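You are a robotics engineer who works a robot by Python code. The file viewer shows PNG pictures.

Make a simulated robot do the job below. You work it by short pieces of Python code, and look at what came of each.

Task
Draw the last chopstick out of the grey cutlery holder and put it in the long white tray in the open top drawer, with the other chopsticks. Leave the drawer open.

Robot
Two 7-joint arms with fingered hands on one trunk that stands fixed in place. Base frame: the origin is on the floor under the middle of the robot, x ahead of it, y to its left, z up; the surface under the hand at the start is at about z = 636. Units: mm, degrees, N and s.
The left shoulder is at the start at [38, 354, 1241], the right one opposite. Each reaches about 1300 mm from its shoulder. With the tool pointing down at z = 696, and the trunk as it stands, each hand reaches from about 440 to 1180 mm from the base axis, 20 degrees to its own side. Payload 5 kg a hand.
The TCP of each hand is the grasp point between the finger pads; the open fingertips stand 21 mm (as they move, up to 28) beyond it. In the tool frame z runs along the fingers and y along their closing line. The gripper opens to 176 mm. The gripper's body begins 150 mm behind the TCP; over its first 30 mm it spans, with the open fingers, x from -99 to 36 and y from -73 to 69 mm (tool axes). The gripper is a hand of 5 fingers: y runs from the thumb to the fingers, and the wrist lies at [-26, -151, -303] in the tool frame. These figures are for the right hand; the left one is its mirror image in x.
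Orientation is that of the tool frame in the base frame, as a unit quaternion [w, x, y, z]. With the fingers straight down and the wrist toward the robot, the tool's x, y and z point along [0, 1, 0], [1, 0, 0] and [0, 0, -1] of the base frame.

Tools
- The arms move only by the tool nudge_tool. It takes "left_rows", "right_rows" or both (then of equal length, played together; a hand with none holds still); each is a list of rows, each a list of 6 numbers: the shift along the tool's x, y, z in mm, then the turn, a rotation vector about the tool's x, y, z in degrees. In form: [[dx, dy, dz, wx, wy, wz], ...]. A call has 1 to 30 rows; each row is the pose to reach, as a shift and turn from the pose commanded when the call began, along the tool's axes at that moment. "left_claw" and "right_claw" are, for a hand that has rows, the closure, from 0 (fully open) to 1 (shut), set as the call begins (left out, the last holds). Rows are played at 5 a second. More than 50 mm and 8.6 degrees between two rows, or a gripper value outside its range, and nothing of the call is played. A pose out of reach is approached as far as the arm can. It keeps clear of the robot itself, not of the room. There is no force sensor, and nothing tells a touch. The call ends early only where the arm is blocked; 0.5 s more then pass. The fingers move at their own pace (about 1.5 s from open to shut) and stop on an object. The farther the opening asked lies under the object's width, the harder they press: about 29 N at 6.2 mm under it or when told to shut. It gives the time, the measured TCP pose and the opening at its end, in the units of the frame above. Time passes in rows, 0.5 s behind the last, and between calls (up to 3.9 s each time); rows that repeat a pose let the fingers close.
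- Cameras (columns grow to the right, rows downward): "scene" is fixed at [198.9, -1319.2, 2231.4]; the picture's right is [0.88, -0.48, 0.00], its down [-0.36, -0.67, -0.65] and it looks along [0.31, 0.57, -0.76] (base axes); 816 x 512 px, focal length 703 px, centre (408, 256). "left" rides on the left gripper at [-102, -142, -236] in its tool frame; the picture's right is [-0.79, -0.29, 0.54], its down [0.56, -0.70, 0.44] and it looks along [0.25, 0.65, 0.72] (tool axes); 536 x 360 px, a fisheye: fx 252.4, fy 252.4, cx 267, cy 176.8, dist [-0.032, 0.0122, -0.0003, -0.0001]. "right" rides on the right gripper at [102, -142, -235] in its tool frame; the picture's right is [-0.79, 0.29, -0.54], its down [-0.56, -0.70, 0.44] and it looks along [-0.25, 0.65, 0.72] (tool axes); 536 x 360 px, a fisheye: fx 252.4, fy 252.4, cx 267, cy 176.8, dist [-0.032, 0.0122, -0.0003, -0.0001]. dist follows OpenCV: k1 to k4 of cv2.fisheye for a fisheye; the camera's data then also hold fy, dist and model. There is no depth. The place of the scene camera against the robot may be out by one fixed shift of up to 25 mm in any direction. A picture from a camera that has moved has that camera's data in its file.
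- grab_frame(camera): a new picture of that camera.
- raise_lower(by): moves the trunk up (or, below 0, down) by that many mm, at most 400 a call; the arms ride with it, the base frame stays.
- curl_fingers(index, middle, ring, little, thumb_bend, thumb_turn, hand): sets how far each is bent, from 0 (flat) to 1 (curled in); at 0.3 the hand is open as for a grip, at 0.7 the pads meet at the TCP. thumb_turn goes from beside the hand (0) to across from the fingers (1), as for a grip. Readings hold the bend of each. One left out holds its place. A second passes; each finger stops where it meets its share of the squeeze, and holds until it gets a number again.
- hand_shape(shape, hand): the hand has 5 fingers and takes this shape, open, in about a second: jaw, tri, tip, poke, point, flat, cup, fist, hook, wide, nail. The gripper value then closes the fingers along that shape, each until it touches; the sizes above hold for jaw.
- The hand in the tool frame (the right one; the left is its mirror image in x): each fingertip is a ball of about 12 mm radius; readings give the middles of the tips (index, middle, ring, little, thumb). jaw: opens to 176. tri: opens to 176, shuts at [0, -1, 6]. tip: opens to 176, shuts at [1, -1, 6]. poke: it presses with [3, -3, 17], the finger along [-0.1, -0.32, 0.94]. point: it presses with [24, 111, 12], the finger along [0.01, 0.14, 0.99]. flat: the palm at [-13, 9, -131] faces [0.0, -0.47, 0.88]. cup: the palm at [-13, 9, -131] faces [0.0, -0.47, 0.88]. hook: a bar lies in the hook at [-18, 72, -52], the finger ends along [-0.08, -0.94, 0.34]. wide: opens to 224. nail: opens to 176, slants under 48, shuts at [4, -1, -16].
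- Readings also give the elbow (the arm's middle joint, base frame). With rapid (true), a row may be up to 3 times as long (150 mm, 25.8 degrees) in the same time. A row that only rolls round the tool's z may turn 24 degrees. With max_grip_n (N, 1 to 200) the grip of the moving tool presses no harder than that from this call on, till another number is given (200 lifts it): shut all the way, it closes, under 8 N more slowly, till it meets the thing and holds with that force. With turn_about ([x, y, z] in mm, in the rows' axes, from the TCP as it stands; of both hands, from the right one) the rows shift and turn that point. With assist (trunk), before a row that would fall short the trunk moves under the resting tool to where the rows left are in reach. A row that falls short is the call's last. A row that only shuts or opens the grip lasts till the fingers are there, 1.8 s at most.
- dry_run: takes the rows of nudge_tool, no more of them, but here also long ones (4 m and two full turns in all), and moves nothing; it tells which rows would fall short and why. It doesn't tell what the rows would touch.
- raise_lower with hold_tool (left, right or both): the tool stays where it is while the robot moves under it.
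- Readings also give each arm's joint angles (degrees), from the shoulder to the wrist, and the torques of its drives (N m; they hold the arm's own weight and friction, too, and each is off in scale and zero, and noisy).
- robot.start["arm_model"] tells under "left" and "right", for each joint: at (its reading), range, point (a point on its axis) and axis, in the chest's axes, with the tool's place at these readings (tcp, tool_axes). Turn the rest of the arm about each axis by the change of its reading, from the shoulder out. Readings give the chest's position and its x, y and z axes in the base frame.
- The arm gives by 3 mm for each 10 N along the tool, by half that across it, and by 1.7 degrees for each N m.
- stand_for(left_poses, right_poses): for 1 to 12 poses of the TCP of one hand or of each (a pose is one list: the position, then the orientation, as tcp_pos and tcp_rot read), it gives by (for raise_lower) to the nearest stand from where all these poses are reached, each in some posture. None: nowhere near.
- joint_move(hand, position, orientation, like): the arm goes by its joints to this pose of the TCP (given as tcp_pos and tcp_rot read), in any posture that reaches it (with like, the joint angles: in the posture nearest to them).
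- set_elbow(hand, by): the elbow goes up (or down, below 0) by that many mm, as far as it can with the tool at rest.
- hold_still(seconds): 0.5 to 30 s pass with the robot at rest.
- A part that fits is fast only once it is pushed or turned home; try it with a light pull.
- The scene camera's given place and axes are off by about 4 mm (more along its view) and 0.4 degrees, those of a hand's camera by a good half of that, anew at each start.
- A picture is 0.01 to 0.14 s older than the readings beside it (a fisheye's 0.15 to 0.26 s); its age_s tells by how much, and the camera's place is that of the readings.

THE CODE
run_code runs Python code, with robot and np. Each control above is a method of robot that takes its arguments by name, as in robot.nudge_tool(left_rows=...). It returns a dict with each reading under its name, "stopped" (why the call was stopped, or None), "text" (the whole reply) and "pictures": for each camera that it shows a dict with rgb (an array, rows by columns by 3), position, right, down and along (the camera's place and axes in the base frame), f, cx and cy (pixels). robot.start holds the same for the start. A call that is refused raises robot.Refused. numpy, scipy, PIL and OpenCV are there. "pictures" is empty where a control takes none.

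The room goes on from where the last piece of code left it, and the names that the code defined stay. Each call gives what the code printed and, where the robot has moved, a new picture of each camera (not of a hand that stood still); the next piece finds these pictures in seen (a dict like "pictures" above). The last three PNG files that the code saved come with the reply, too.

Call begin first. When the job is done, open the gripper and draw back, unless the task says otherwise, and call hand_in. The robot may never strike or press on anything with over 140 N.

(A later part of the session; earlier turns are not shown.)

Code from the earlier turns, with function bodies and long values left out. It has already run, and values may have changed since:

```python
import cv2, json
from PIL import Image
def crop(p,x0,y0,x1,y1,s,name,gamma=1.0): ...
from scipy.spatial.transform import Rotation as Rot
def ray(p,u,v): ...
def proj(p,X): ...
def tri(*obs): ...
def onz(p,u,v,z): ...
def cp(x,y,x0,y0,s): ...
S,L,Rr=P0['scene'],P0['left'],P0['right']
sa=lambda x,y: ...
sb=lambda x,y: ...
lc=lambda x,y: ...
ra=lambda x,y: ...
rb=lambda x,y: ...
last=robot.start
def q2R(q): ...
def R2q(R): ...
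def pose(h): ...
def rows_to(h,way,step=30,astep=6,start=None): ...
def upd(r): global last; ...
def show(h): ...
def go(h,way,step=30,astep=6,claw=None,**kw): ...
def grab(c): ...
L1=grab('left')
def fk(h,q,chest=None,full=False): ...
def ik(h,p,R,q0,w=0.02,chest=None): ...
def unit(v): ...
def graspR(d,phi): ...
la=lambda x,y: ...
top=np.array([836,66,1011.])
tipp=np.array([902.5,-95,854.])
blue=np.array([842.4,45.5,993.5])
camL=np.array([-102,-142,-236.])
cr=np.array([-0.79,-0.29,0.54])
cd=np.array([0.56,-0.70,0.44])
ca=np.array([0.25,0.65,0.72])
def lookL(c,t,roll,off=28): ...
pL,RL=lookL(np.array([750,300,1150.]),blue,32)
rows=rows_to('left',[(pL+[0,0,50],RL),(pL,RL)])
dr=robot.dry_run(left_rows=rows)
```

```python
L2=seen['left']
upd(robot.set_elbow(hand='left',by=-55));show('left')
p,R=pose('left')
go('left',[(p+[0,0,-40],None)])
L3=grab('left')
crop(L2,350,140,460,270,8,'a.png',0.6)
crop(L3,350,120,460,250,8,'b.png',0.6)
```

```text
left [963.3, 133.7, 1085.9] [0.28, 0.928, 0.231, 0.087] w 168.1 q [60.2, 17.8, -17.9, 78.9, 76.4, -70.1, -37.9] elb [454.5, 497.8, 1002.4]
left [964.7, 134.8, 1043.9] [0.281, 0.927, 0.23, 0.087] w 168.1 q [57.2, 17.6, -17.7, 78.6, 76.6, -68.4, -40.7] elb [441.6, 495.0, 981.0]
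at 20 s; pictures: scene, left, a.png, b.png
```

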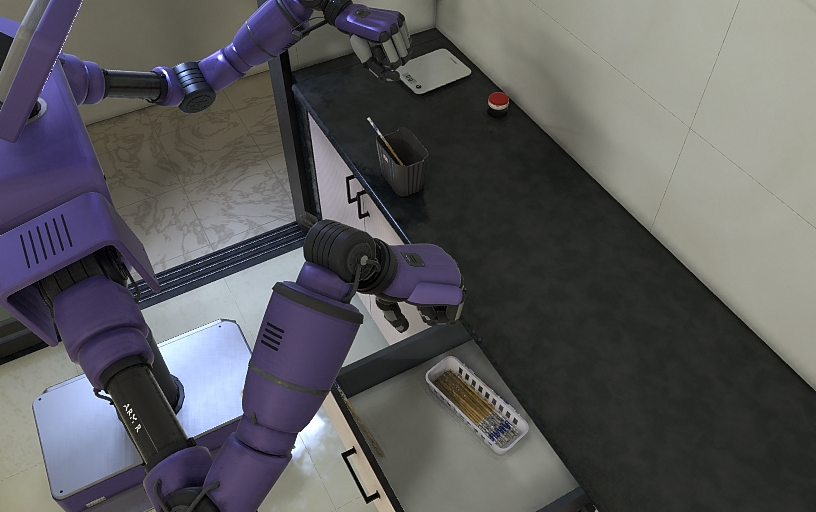

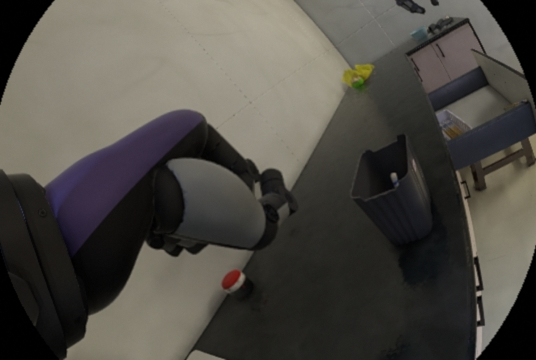

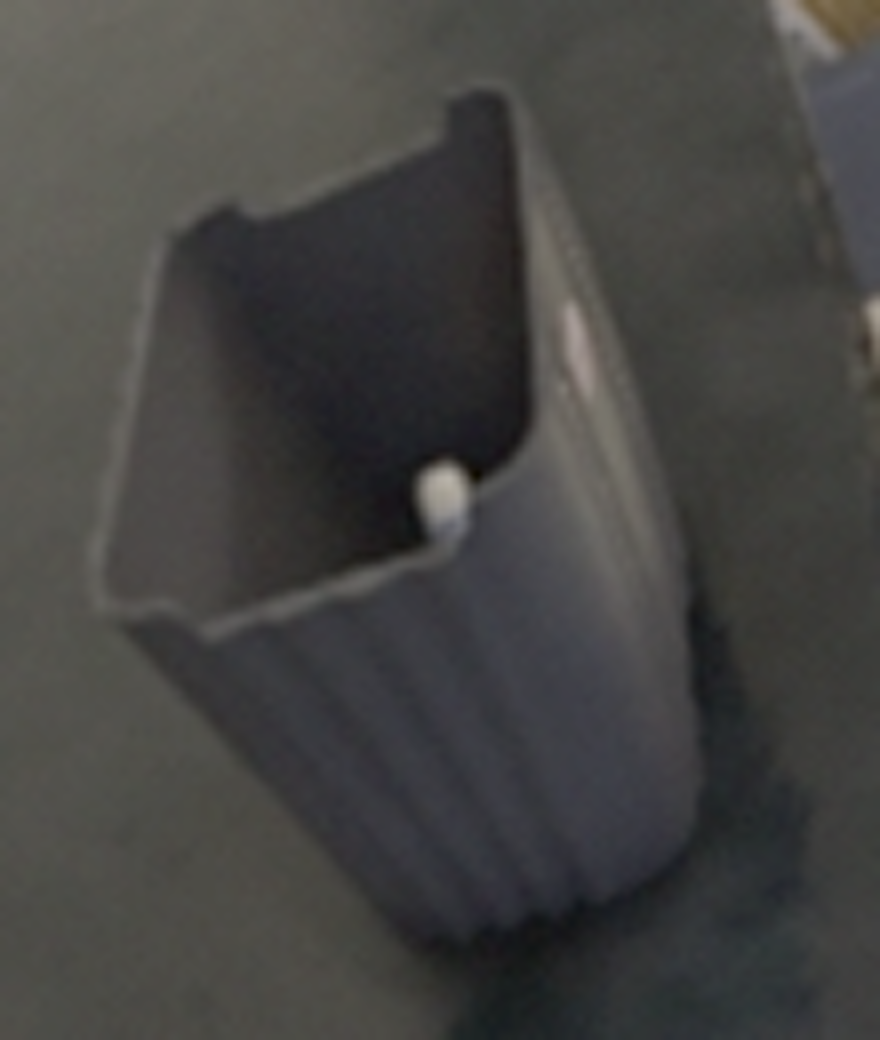

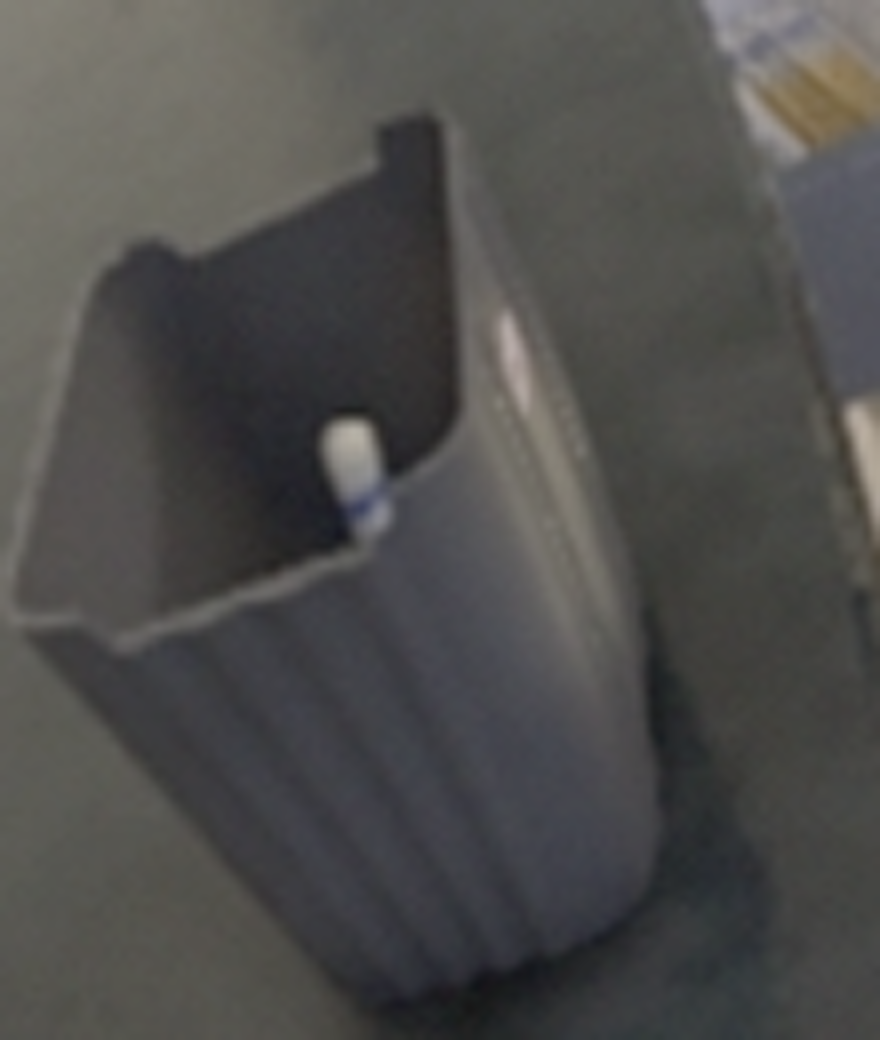

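```python
l2=lambda x,y:(L2,*cp(x,y,350,140,8))
l3=lambda x,y:(L3,*cp(x,y,350,120,8))
top,e=tri(la(128,872),l2(442,487),l3(348,443));print('top',top,e)
blue,e=tri(la(248,790),lc(303,615),l3(364,496),ra(148,63));print('blue',blue,e)
print('notch',tri(la(330,750),l3(375,535),lc(372,580)))
print('corner',tri(la(405,778),l3(452,435),lc(420,620)))
print('label',tri(la(667,662),l3(515,360),lc(638,535),l2(578,348)))
print(unit(blue-top),unit(tipp-top),np.linalg.norm(tipp-top))
d=unit(tipp-top)
for phi in [45,50,55,60]:
    Rg=graspR(d,phi);pg=top+d*24
    print(phi,pg,Rg.T.round(2).tolist())
    for back in [0,60,120]:
        q,e=ik('right',pg-Rg[:,2]*back,Rg,np.array([73.8,12.1,-48.8,69.3,93.2,-94.,-150.8]));print('  ',q,e.round(1))
```

```text
top [ 832.2   69.1 1017.4] [0.2 1.8 1.8]
blue [841.9  45.8 993.2] [0.7 0.7 1.3 0.5]
notch (array([847.9,  30.3, 975.2]), array([1.1, 0.1, 1.2]))
corner (array([830.4,  20.9, 981.5]), array([1.1, 0.4, 0.7]))
label (array([827.7, -35.4, 958.5]), array([0.9, 1.8, 0.8, 2.2]))
[ 0.3 -0.7 -0.7] [ 0.3 -0.7 -0.7] 242.04214629343403
45 [ 839.2   52.8 1001.2] [[0.29, -0.68, -0.68], [-0.84, 0.16, -0.52], [0.46, 0.72, -0.52]]
   [  71.    14.2  -47.8   76.3   90.7  -88.8 -146.7] 0.0
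   [  70.5   18.9  -45.5   83.4   93.2  -91.3 -143.2] 0.0
   [  70.3   23.3  -43.1   89.4   96.3  -93.6 -140.2] 0.0
50 [ 839.2   52.8 1001.2] [[0.29, -0.68, -0.68], [-0.88, 0.1, -0.47], [0.39, 0.73, -0.57]]
   [  73.5   12.   -48.3   69.8   93.6  -93.4 -149.8] 0.0
   [  73.3   16.6  -46.2   76.5   96.2  -95.9 -146.4] 0.0
   [  73.5   20.9  -44.    82.    99.3  -98.3 -143.5] 0.0
55 [ 839.2   52.8 1001.2] [[0.29, -0.68, -0.68], [-0.91, 0.03, -0.42], [0.31, 0.73, -0.6]]
   [  76.1    9.3  -48.8   62.5   95.8  -98.1 -153.2] 0.0
   [  76.2   13.9  -46.9   68.9   98.4 -100.7 -149.8] 0.0
   [  76.7   18.1  -44.9   73.9  101.4 -103.3 -146.9] 0.0
60 [ 839.2   52.8 1001.2] [[0.29, -0.68, -0.68], [-0.93, -0.03, -0.37], [0.23, 0.73, -0.64]]
   [  78.8    6.1  -49.2   54.2   97.2 -103.  -157. ] 0.0
   [  79.2   10.6  -47.6   60.2   99.8 -105.8 -153.6] 0.0
   [  80.    14.6  -45.8   64.7  102.7 -108.5 -150.8] 0.0
at 20 s; pictures: none, as the robot has not moved
```

```python
top=np.array([832.6,68.8,1016.3]);d=unit(tipp-top)
Rg=graspR(d,52);pg=top+d*24
pA=np.array([720,-260,1170.])
qA,e=ik('right',pA,Rg,np.array([70,25,-43,90,96,-94.,-140]));print(qA,e)
q0=np.array(last['right_joint angles'])
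for s in np.linspace(0,1,9):
    p,R,pts=fk('right',q0+(qA-q0)*s,full=True);print(p,'elb',pts[3],'wr',pts[5])
```

```text
[  75.5   39.3  -35.5   89.4  114.9 -111.  -143. ] 0.0022471860941725252
[ 569.2 -639.2 1128.5] elb [  90.8 -845.  1154.4] wr [ 414.9 -663.5 1429.6]
[ 569.9 -634.5 1099. ] elb [ 117.5 -834.2 1120.1] wr [ 445.6 -686.2 1410.3]
[ 583.3 -618.1 1077.3] elb [ 152.9 -819.2 1092.7] wr [ 483.1 -695.9 1391.8]
[ 608.5 -589.  1064.8] elb [ 195.  -800.3 1074. ] wr [ 526.3 -691.4 1377.5]
[ 641.8 -545.8 1063. ] elb [ 241.9 -777.6 1065.5] wr [ 573.3 -672.6 1370.1]
[ 676.6 -488.1 1073.4] elb [ 291.1 -751.3 1067.8] wr [ 621.2 -639.7 1371.6]
[ 705.4 -417.8 1095.9] elb [ 340.  -721.8 1081.5] wr [ 666.6 -594.3 1382.9]
[ 721.2 -339.5 1129.2] elb [ 386.3 -689.2 1106.1] wr [ 706.3 -538.2 1403.7]
[ 720. -260. 1170.] elb [ 427.6 -654.1 1141. ] wr [ 737.8 -473.9 1432.6]
at 20 s; pictures: none, as the robot has not moved
```

```python
r=upd(robot.joint_move(hand='right',position=pA.tolist(),orientation=R2q(Rg),like=qA.tolist()));show('right');print(r['chest position'])
```

```text
right [720.2, -258.9, 1169.5] [-0.441, 0.67, -0.585, -0.118] w 33.5 q [79.2, 44.0, -42.2, 92.2, 119.7, -105.9, -143.7] elb [408.7, -684.4, 1173.6]
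[37.2, -0.4, 1240.6]
at 26 s; pictures: scene, right
```

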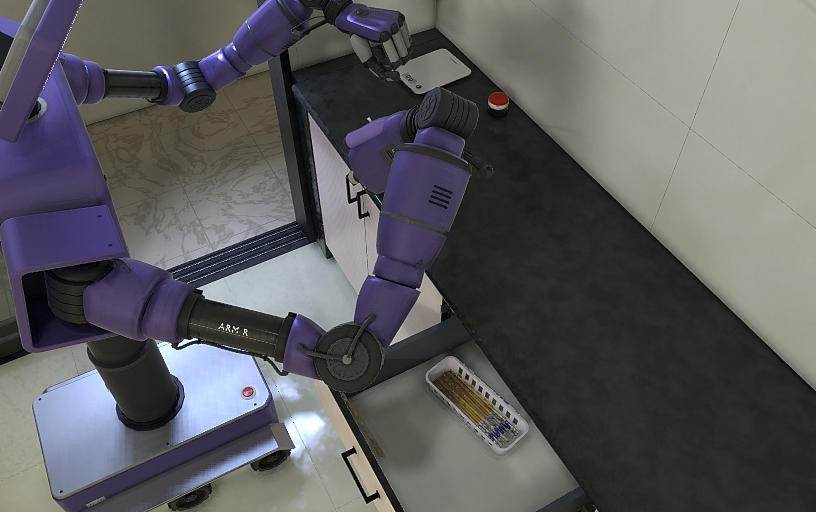

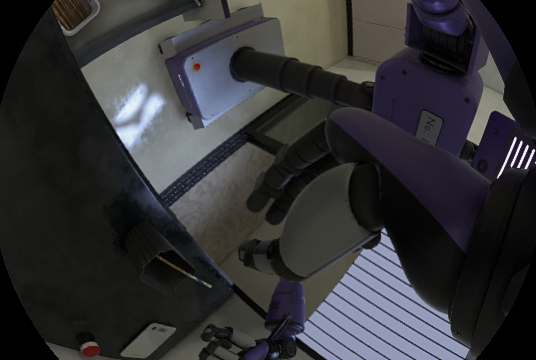

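```python
RA=seen['right']
go('right',[(pg-Rg[:,2]*100+[0,0,15],Rg)],step=25)
upd(robot.hold_still(seconds=0.5))
R1=grab('right');L4=grab('left')
crop(R1,110,170,330,340,5,'a.png',0.6)
crop(L4,320,20,536,250,5,'b.png',0.6)
crop(RA,110,210,230,310,8,'c.png',0.6)
```

```text
right [802.2, -20.7, 1074.5] [-0.442, 0.671, -0.583, -0.116] w 33.5 q [79.6, 22.7, -52.6, 80.7, 105.9, -94.2, -144.1] elb [499.3, -518.0, 1148.6]
at 29 s; pictures: scene, right, a.png, b.png, c.png
```

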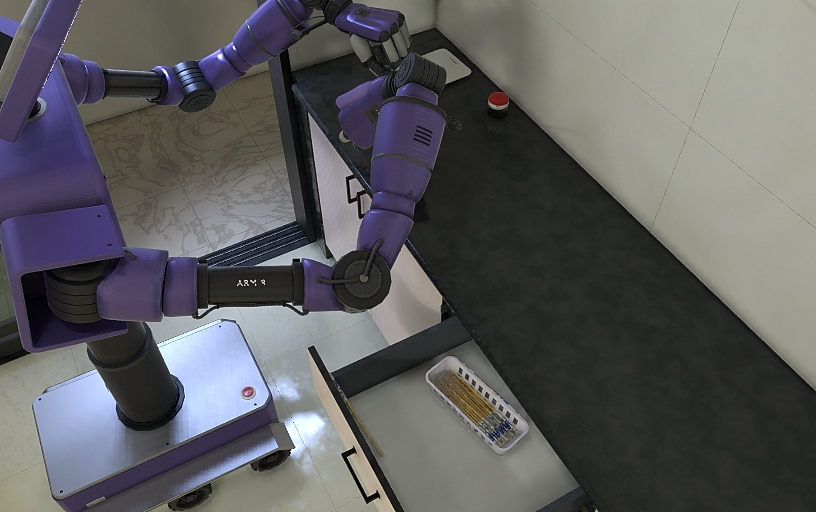

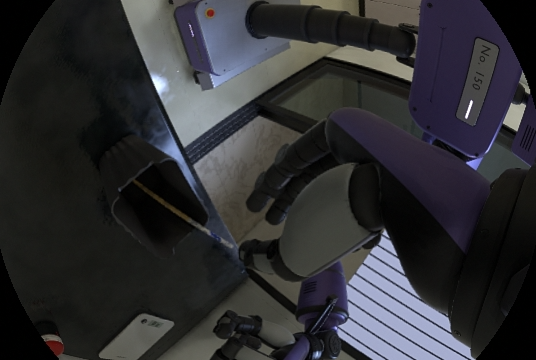

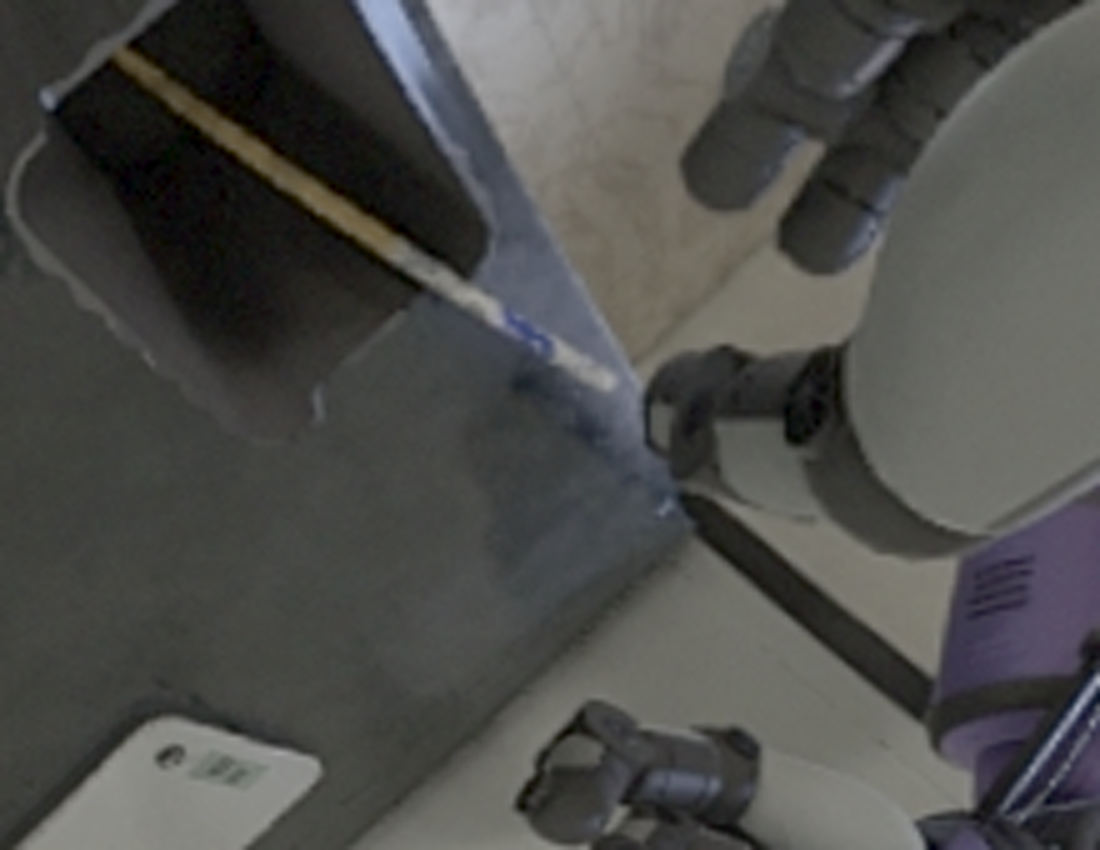

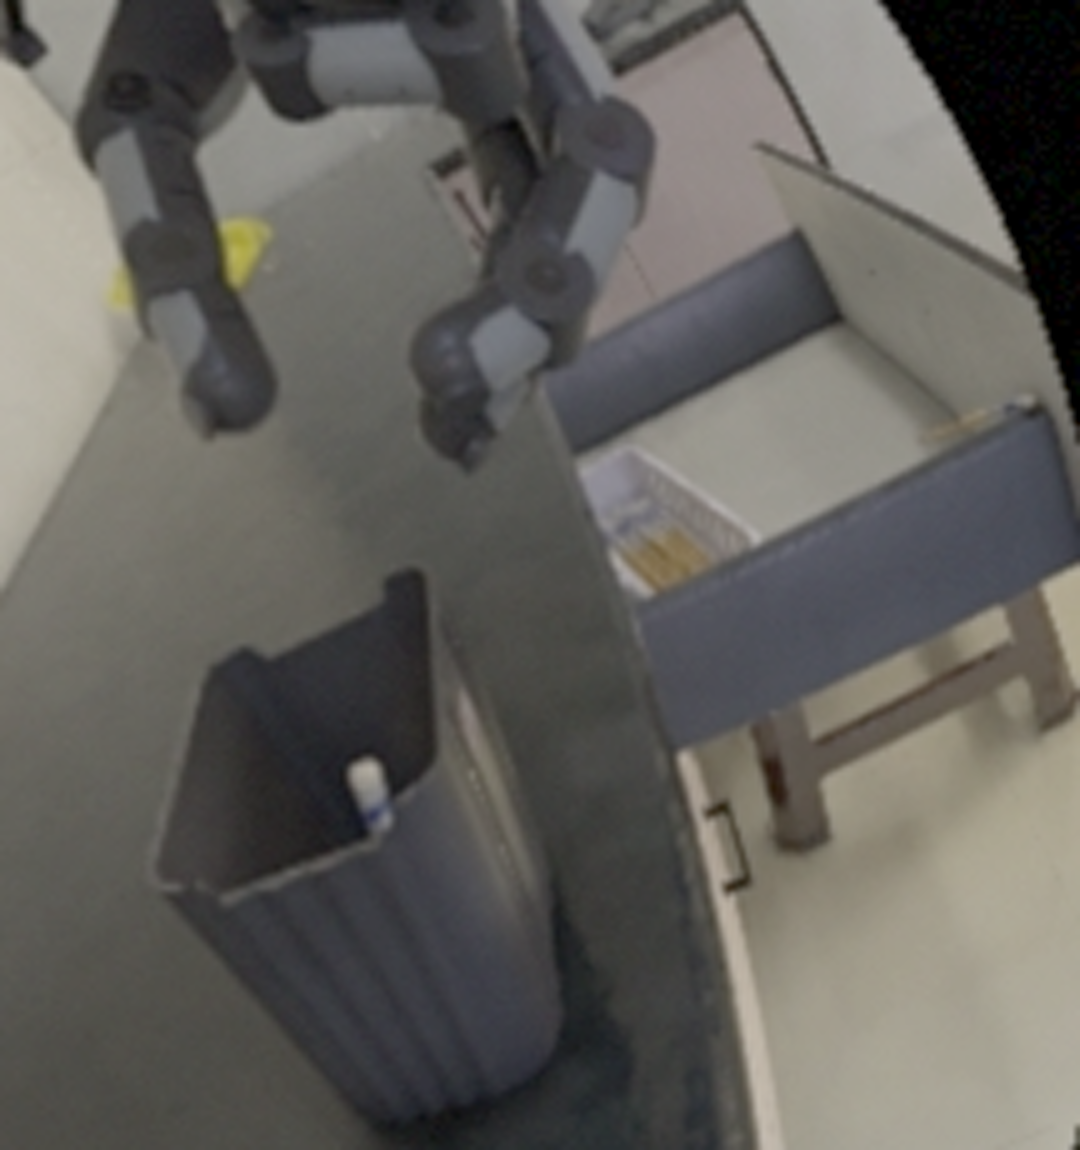

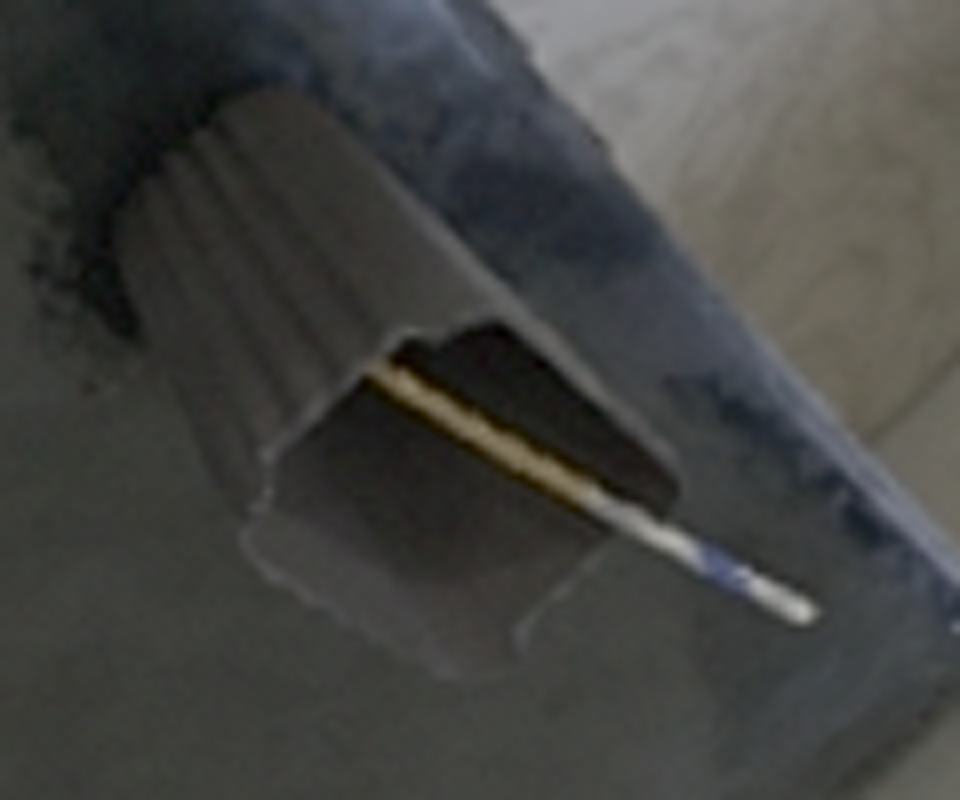

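```python
r1=lambda x,y:(R1,*cp(x,y,110,170,5))
l4=lambda x,y:(L4,*cp(x,y,320,20,5))
rA=lambda x,y:(RA,*cp(x,y,110,210,8))
print('top',tri(r1(608,383),l4(366,774)),tri(r1(608,383),l4(366,774),rA(808,616),la(128,872)))
print('blue',tri(r1(528,335),l4(376,808)),tri(r1(528,335),rA(724,568),la(248,790),lc(303,615)))
p,R=pose('right')
def toolplane(obs,x):
    o,dd=ray(*obs);o=R.T@(o-p);dd=R.T@dd
    return o+dd*(x-o[0])/dd[0]
print(last['right_fingertips'])
for t in last['right_fingertips']:
    X=p+R@np.array(t);print(t,(proj(L4,X)-[320,20]+.5)*5,(proj(R1,X)-[110,170]+.5)*5)
print('thumb outer')
for xy in [(212,437),(185,400),(140,325),(122,255),(95,170),(78,125),(100,40)]: print(toolplane(l4(*xy),0))
print('thumb joints',toolplane(l4(165,245),-11),toolplane(l4(128,92),-13))
print('middle outer')
for xy in [(500,395),(575,335),(600,270),(655,150),(610,80),(570,0)]: print(toolplane(l4(*xy),-15))
print('little');
for xy in [(300,120),(440,105),(520,110)]: print(toolplane(l4(*xy),-68))
print('counter edge by R1')
for xy in [(430,0),(560,250),(660,400)]: print(onz(*r1(*xy),850),onz(*r1(*xy),835))
for xy in [(690,800),(755,1100),(620,560)]: print(onz(*l4(*xy),850),onz(*l4(*xy),835))
```

```text
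top (array([ 832.7,   63. , 1011.5]), array([1.1, 1.1])) (array([ 832.2,   67. , 1011.1]), array([2.2, 2.5, 2.5, 3.7]))
blue (array([840.9,  45.1, 990.7]), array([1.1, 1.1])) (array([841.1,  45.9, 990. ]), array([1.5, 3.5, 2.3, 2.5]))
[[16.7, 30.0, 7.0], [-14.7, 30.5, 6.7], [-43.7, -12.0, -97.4], [-64.2, -14.5, -108.4], [-0.1, -31.9, 6.2]]
[16.7, 30.0, 7.0] [466. 420.] [738.9 175.3]
[-14.7, 30.5, 6.7] [463.6 358. ] [840.1 238.7]
[-43.7, -12.0, -97.4] [262.4  -8.6] [1220.2  311.5]
[-64.2, -14.5, -108.4] [232.5 -85.4] [1328.6  352.3]
[-0.1, -31.9, 6.2] [233.9 387.4] [715.4 425.8]
thumb outer
[  0.  -37.3  21. ]
[  0.  -45.1   9.7]
[  0.  -58.9 -14.9]
[  0.  -65.3 -39.6]
[  0.  -75.  -73.2]
[  0.  -81.3 -92.9]
[   0.   -75.  -130.7]
thumb joints [-11.  -49.2 -33.9] [-13.  -60.8 -92.3]
middle outer
[-15.   39.3  17.1]
[-15.   60.   -0.2]
[-15.   69.1 -19.7]
[-15.   91.2 -59.5]
[-15.   83.1 -84.9]
[ -15.    77.4 -117.6]
little
[-68.   -1.  -25.5]
[-68.   31.9 -28.1]
[-68.   50.2 -26.1]
counter edge by R1
[775.8  41.5 850. ] [771.7  54.8 835. ]
[779.6 217.  850. ] [775.5 237.6 835. ]
[774.6 398.3 850. ] [770.4 426.6 835. ]
[773.9 -96.1 850. ] [ 775.  -115.7  835. ]
[773.4  50.6 850. ] [774.4  38.1 835. ]
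[ 770.1 -299.2  850. ] [ 771.  -328.9  835. ]
at 29 s; pictures: none, as the robot has not moved
```

```python
top=np.array([832.4,67.5,1013.5]);blue=np.array([841.3,45.7,991.8]);d=unit(tipp-top)
print(d.round(3).tolist(),unit(blue-top).round(3).tolist())
def graspL(d,phi,beta=0):
    R=graspR(d,phi);R=R@np.diag([-1,-1,1.])
    return R@Rot.from_euler('y',-beta,degrees=True).as_matrix()
for phi in [60,75,90,105]:
  for beta in [0,15]:
    R=graspL(d,phi,beta)
    q,e=ik('left',top+d*24,R,np.array(robot.start['left_joint angles']))
    pts=fk('left',q,full=True)[2]
    print(phi,beta,'z',R[:,2].round(2).tolist(),'d_tool',(R.T@d).round(2).tolist(),q,round(e,1),'elb',pts[3],'wr',pts[5])
```

```text
[0.294, -0.682, -0.669] [0.278, -0.681, -0.678]
60 0 z [0.23, 0.73, -0.64] d_tool [-1.0, 0.0, 0.0] [  56.3  -12.6  -53.2   80.   -42.8 -111.    21.5] 0.0 elb [430.9 217.6 963. ] wr [ 622.5 -157.5 1153.8]
60 15 z [0.3, 0.53, -0.79] d_tool [-0.97, 0.0, 0.26] [  57.6   -5.6  -53.1   91.5  -27.5 -111.    30.4] 0.0 elb [448.1 277.6 964.7] wr [ 603.7  -92.1 1194.6]
75 0 z [-0.02, 0.7, -0.72] d_tool [-1.0, -0.0, 0.0] [ 103.    -9.2 -108.2   66.2   53.3 -111.    70.4] 0.0 elb [ 520.7  241.3 1304.4] wr [ 693.4 -175.4 1203.1]
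75 15 z [0.06, 0.5, -0.87] d_tool [-0.97, -0.0, 0.26] [  96.9    1.5  -93.5   79.4   43.  -111.    75.2] 0.0 elb [ 537.   331.5 1263.1] wr [ 670.3 -110.7 1242.7]
90 0 z [-0.27, 0.61, -0.74] d_tool [-1.0, -0.0, 0.0] [ 102.2  -14.3 -107.3   47.5   63.5 -111.    62.5] 0.0 elb [ 509.5  198.4 1296.6] wr [ 773.7 -176.8 1239.8]
90 15 z [-0.18, 0.42, -0.89] d_tool [-0.97, -0.0, 0.26] [  98.9   -2.5  -92.9   64.7   55.8 -111.    73.7] 0.0 elb [ 533.   296.7 1280.8] wr [ 746.3 -113.4 1278.9]
105 0 z [-0.49, 0.49, -0.72] d_tool [-1.0, -0.0, 0.0] [ 101.3  -19.  -109.4   29.1   74.2 -111.    54.4] 15.3 elb [ 496.1  160.2 1286.6] wr [ 840.3 -147.7 1266.2]
105 15 z [-0.4, 0.3, -0.87] d_tool [-0.97, -0.0, 0.26] [ 100.4   -8.1  -94.6   45.8   67.9 -111.    69.3] 0.0 elb [ 524.   249.2 1291.5] wr [ 826.7 -100.1 1300.7]
at 29 s; pictures: none, as the robot has not moved
```

```python
p,R=pose('right')
way=[(p-R[:,2]*60,Rg),(np.array([790,-400,1060.]),Rg)]
print(robot.dry_run(right_rows=rows_to('right',way))['text'])
go('right',way)
p,R=pose('left')
go('left',[(p+[-40,0,90],None)])
upd(robot.hand_shape(shape='tri',hand='left'))
r=upd(robot.nudge_tool(left_rows=[[0]*6]*6,left_claw=0.8));print(r['left_fingertips'],r['left_width'])
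RgL=graspL(d,82,17);pgL=top+d*24-RgL[:,2]*3
way=[(pgL-RgL[:,2]*120,RgL),(pgL,RgL)]
rows=rows_to('left',way);print(len(rows));print(robot.dry_run(left_rows=rows)['text'])
```

```text
every row is in reach
right fingertips at the last pose, as now bent (base frame): [[772.0, -405.0, 1031.0], [763.0, -384.0, 1052.0], [755.0, -443.0, 1151.0], [747.0, -438.0, 1172.0], [822.0, -399.0, 1071.0]]
right [790.8, -402.6, 1059.8] [-0.446, 0.669, -0.581, -0.121] w 33.5 q [73.5, 48.3, -43.5, 76.0, 113.8, -110.8, -167.4] elb [376.8, -708.6, 1148.0]
left [923.5, 136.2, 1135.7] [0.278, 0.927, 0.233, 0.091] w 168.1 q [60.1, 19.8, -17.6, 87.0, 75.2, -72.3, -30.3] elb [448.4, 513.6, 1011.6]
[[-14.4, 28.8, 6.9], [14.5, 28.6, 7.4], [42.5, -12.0, -97.1], [62.5, -13.6, -107.8], [-0.4, -30.8, 4.2]] 33.9
20
every row is in reach
left fingertips at the last pose, as now bent (base frame): [[873.0, 48.0, 991.0], [863.0, 73.0, 1004.0], [819.0, 39.0, 1105.0], [812.0, 50.0, 1123.0], [811.0, 41.0, 993.0]]
at 39 s; pictures: scene, right, left
```

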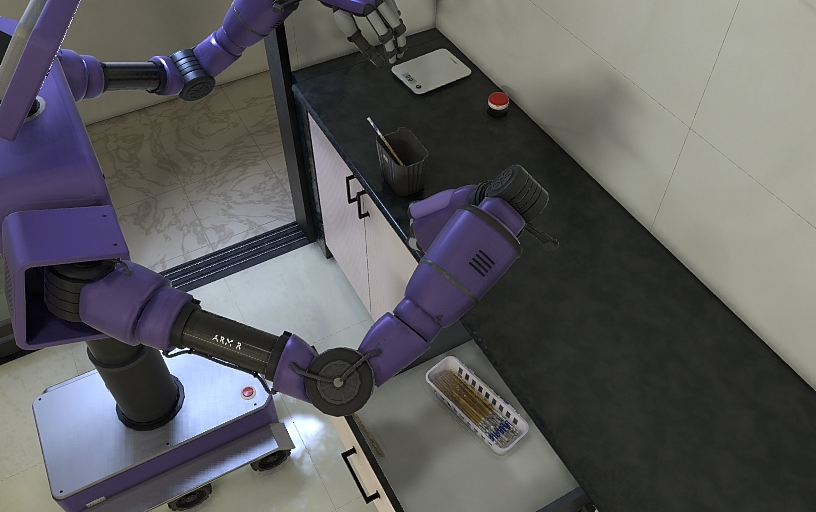

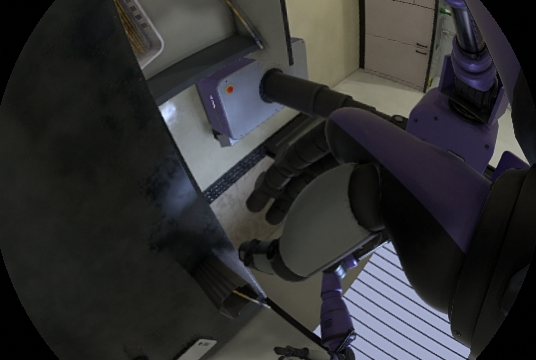

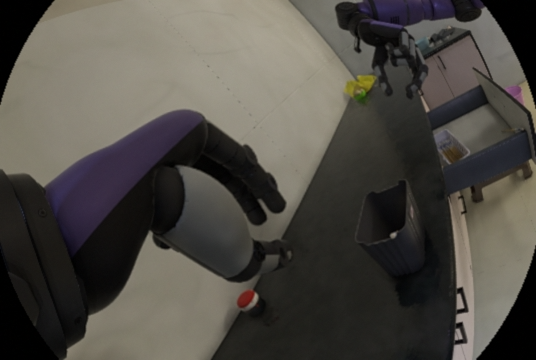

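```python
R2=seen['right']
go('left',[(pgL-RgL[:,2]*120,RgL)],step=25,astep=5)
upd(robot.hold_still(seconds=0.5))
L5=grab('left')
print(last['chest position'])
def mark(p,pts,x0,y0,x1,y1,s,name,gamma=0.6):
    im=p['rgb'][y0:y1,x0:x1].astype(np.float32)/255
    im=(im**gamma*255).astype(np.uint8)
    im=np.ascontiguousarray(cv2.resize(im,None,fx=s,fy=s,interpolation=cv2.INTER_CUBIC))
    for X in pts:
        u=(proj(p,X)-[x0,y0]+.5)*s-.5
        cv2.circle(im,(int(round(u[0])),int(round(u[1]))),4,(255,0,0),1)
    Image.fromarray(im).save(name)
def tips(h):
    p,R=pose(h);return [p+R@np.array(t) for t in last[h+'_fingertips']]
mark(L5,[top,blue,tipp]+tips('left'),230,150,430,320,5,'a.png')
```

```text
left [846.8, -1.4, 1110.0] [-0.149, 0.56, 0.797, 0.169] w 33.9 q [101.1, -6.0, -82.5, 66.6, 44.9, -117.3, 68.3] elb [522.8, 264.9, 1311.6]
[34.5, 0.2, 1247.2]
at 43 s; pictures: scene, left, a.png
```

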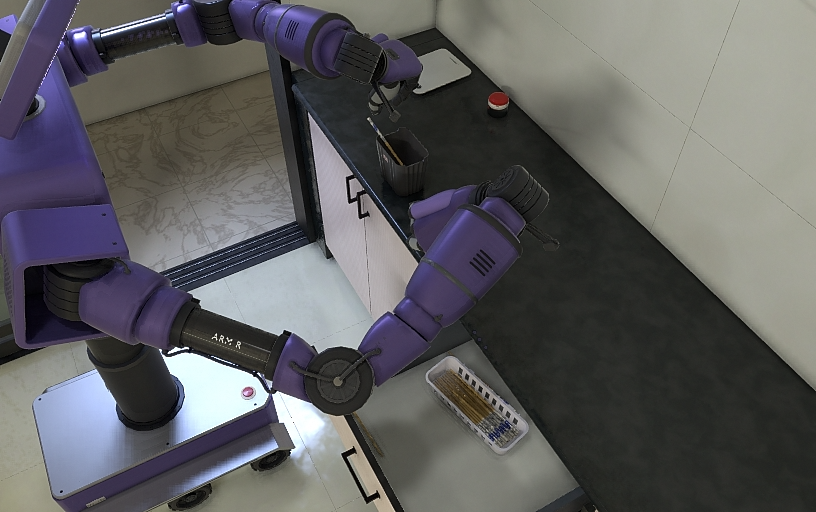

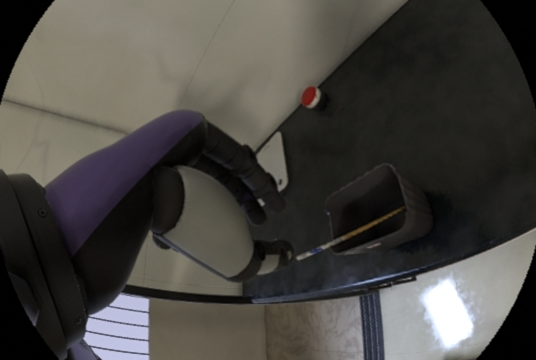

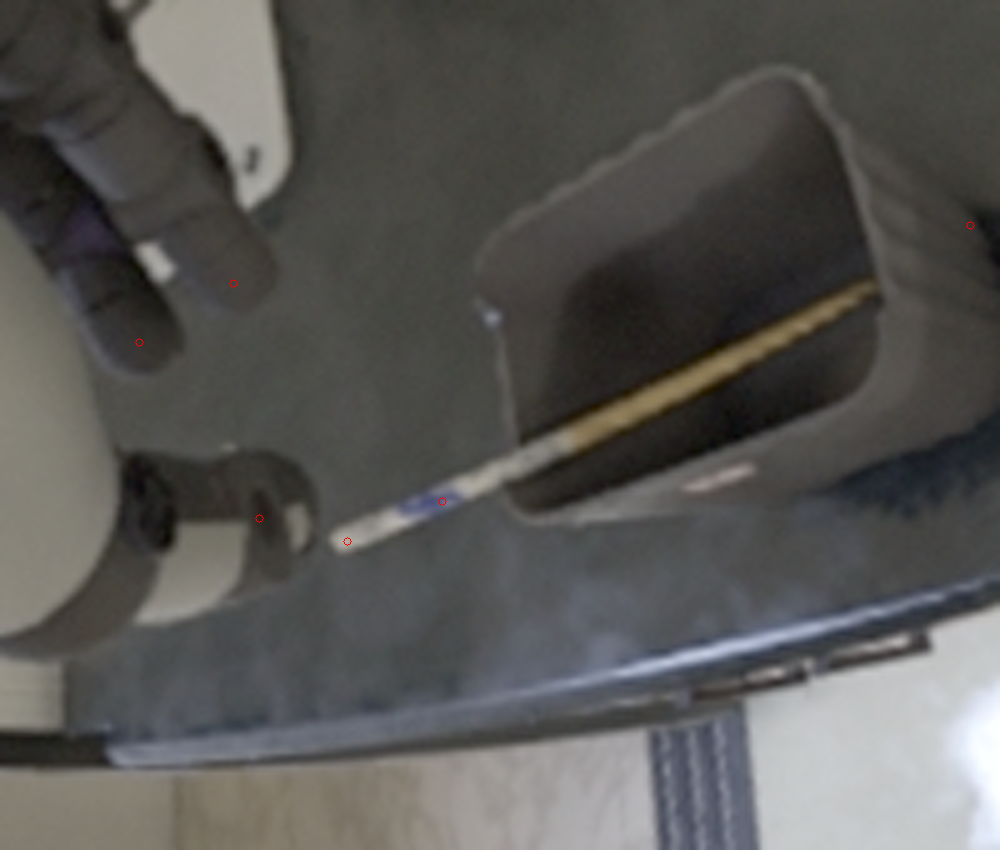

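```python
def perr(h,pt,Rt):
    p,R=pose(h);print('err tool',Rt.T@(p-pt),np.degrees(Rot.from_matrix(Rt.T@R).as_rotvec()))
perr('left',pgL-RgL[:,2]*120,RgL)
l5=lambda x,y:(L5,*cp(x,y,230,150,5))
print('top',tri(l5(342,540),la(128,872),l3(348,443),l2(442,487)))
print('blue',tri(l5(432,503),la(248,790),l3(364,496),lc(303,615)))
go('left',[(pgL-RgL[:,2]*45,RgL)],step=15)
upd(robot.hold_still(seconds=0.5))
perr('left',pgL-RgL[:,2]*45,RgL)
L6=grab('left');R3=grab('right');S1=grab('scene')
mark(L6,[top,blue,tipp]+tips('left'),230,150,400,300,6,'a.png')
mark(R3,[top,blue]+tips('left'),200,260,320,360,8,'b.png')
mark(S1,[top,blue]+tips('left'),340,70,440,170,8,'c.png')
```

```text
err tool [ 0.1  0.6 -1.4] [ 0.  -0.1 -0.2]
top (array([ 832.6,   68.1, 1016.3]), array([1.1, 1.3, 1.6, 2. ]))
blue (array([841.4,  46.3, 994. ]), array([1.2, 0.6, 1.3, 1.4]))
left [840.3, 29.3, 1038.5] [-0.146, 0.563, 0.795, 0.17] w 33.9 q [102.7, -0.9, -93.9, 74.6, 54.3, -111.0, 77.7] elb [527.9, 309.6, 1323.7]
err tool [-1.1 -1.4  1.7] [-0.1 -0.1 -0.1]
at 46 s; pictures: scene, left, a.png, b.png, c.png
```

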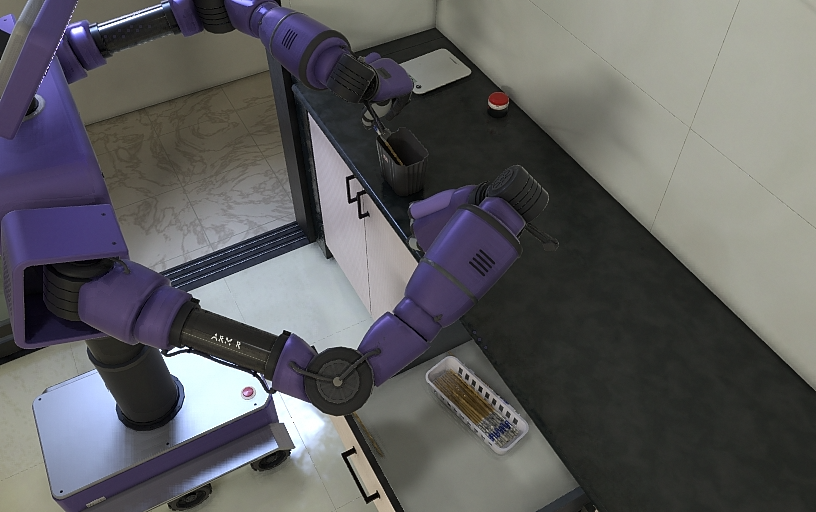

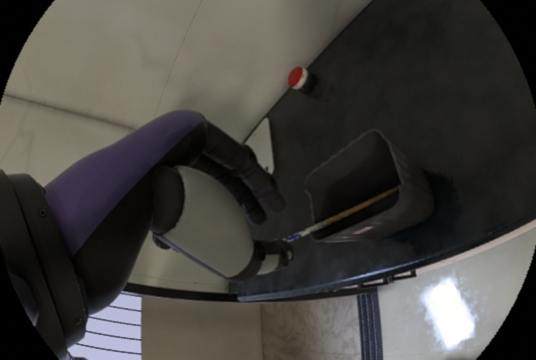

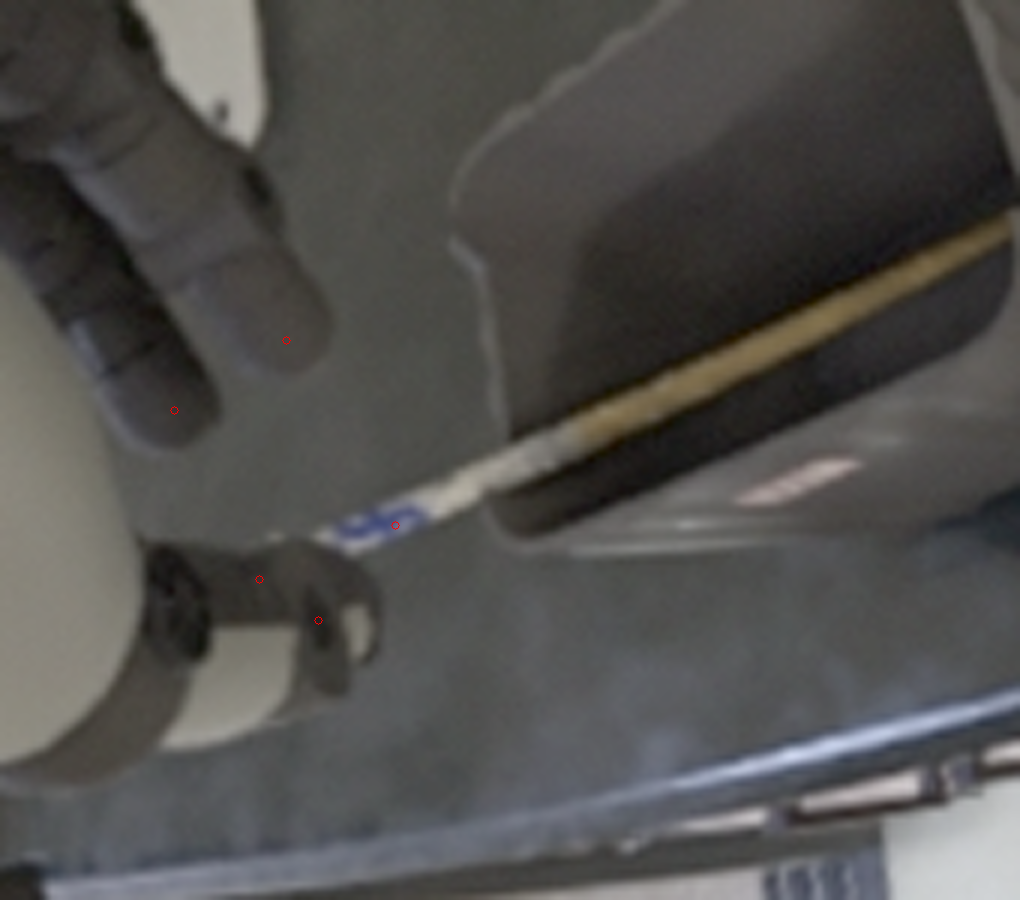

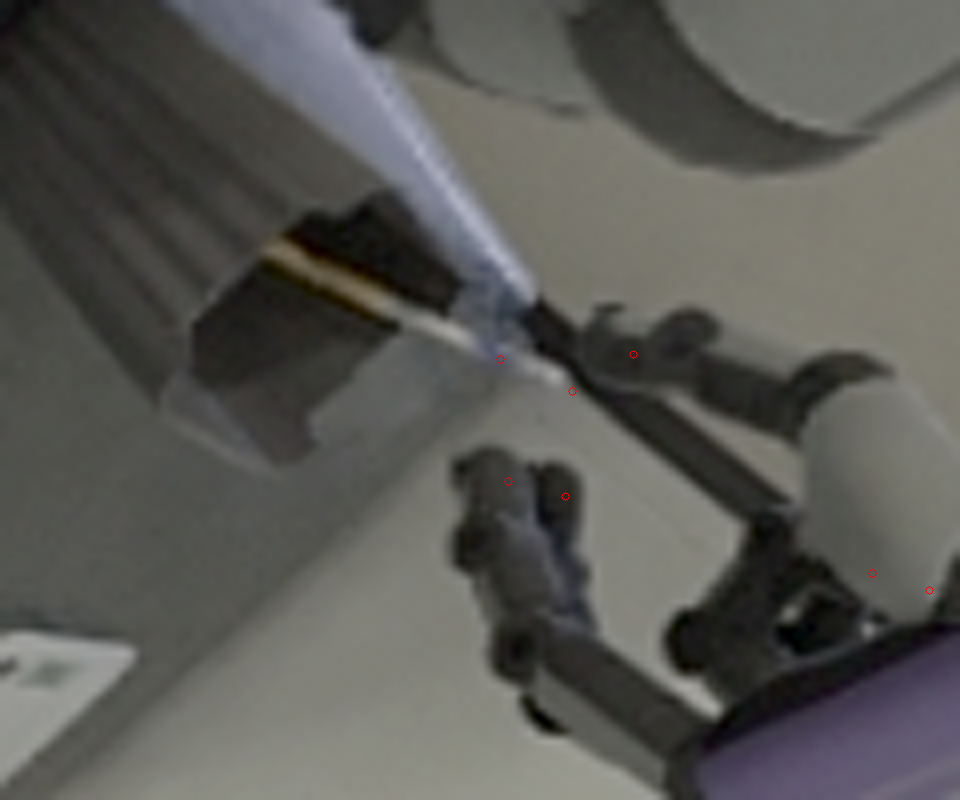

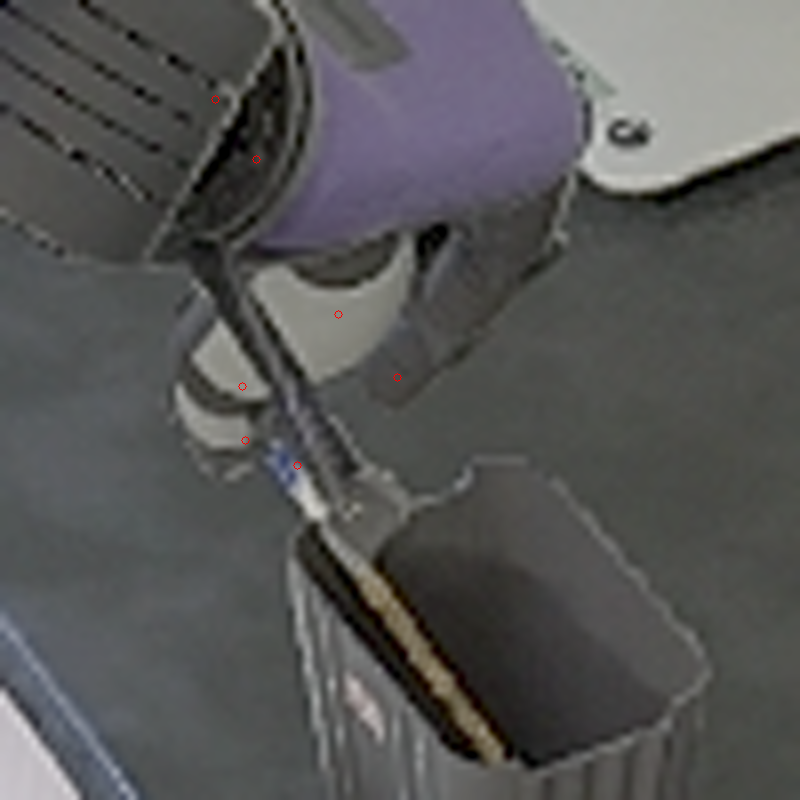

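```python
top=np.array([832.6,68.2,1015.8]);blue=np.array([841.4,46.2,993.6]);d=unit(tipp-top)
pgL=top+d*24-RgL[:,2]*3.5+RgL[:,1]*1.0
go('left',[(pgL,RgL)],step=8)
upd(robot.hold_still(seconds=0.5))
perr('left',pgL,RgL)
L7=grab('left');R4=grab('right')
mark(L7,[top,blue]+tips('left'),230,150,400,300,6,'a.png')
mark(R4,[top,blue]+tips('left'),200,260,320,360,8,'b.png')
p,R=pose('left');print(R.T@(top-p),R.T@(blue-p),last['left_fingertips'])
```

```text
left [842.6, 52.0, 1004.0] [-0.15, 0.565, 0.793, 0.171] w 33.9 q [102.7, 1.2, -98.3, 77.0, 56.3, -107.8, 80.2] elb [530.2, 326.8, 1321.2]
err tool [ 0.9  2.1 -2.2] [-0.   0.4  0.2]
[22.  -3.2 -1.3] [-8.9 -3.7  8.6] [[-14.4, 28.8, 6.9], [14.8, 29.4, 6.8], [42.5, -12.0, -97.1], [62.5, -13.6, -107.8], [-0.4, -30.8, 4.2]]
at 48 s; pictures: scene, left, a.png, b.png
```

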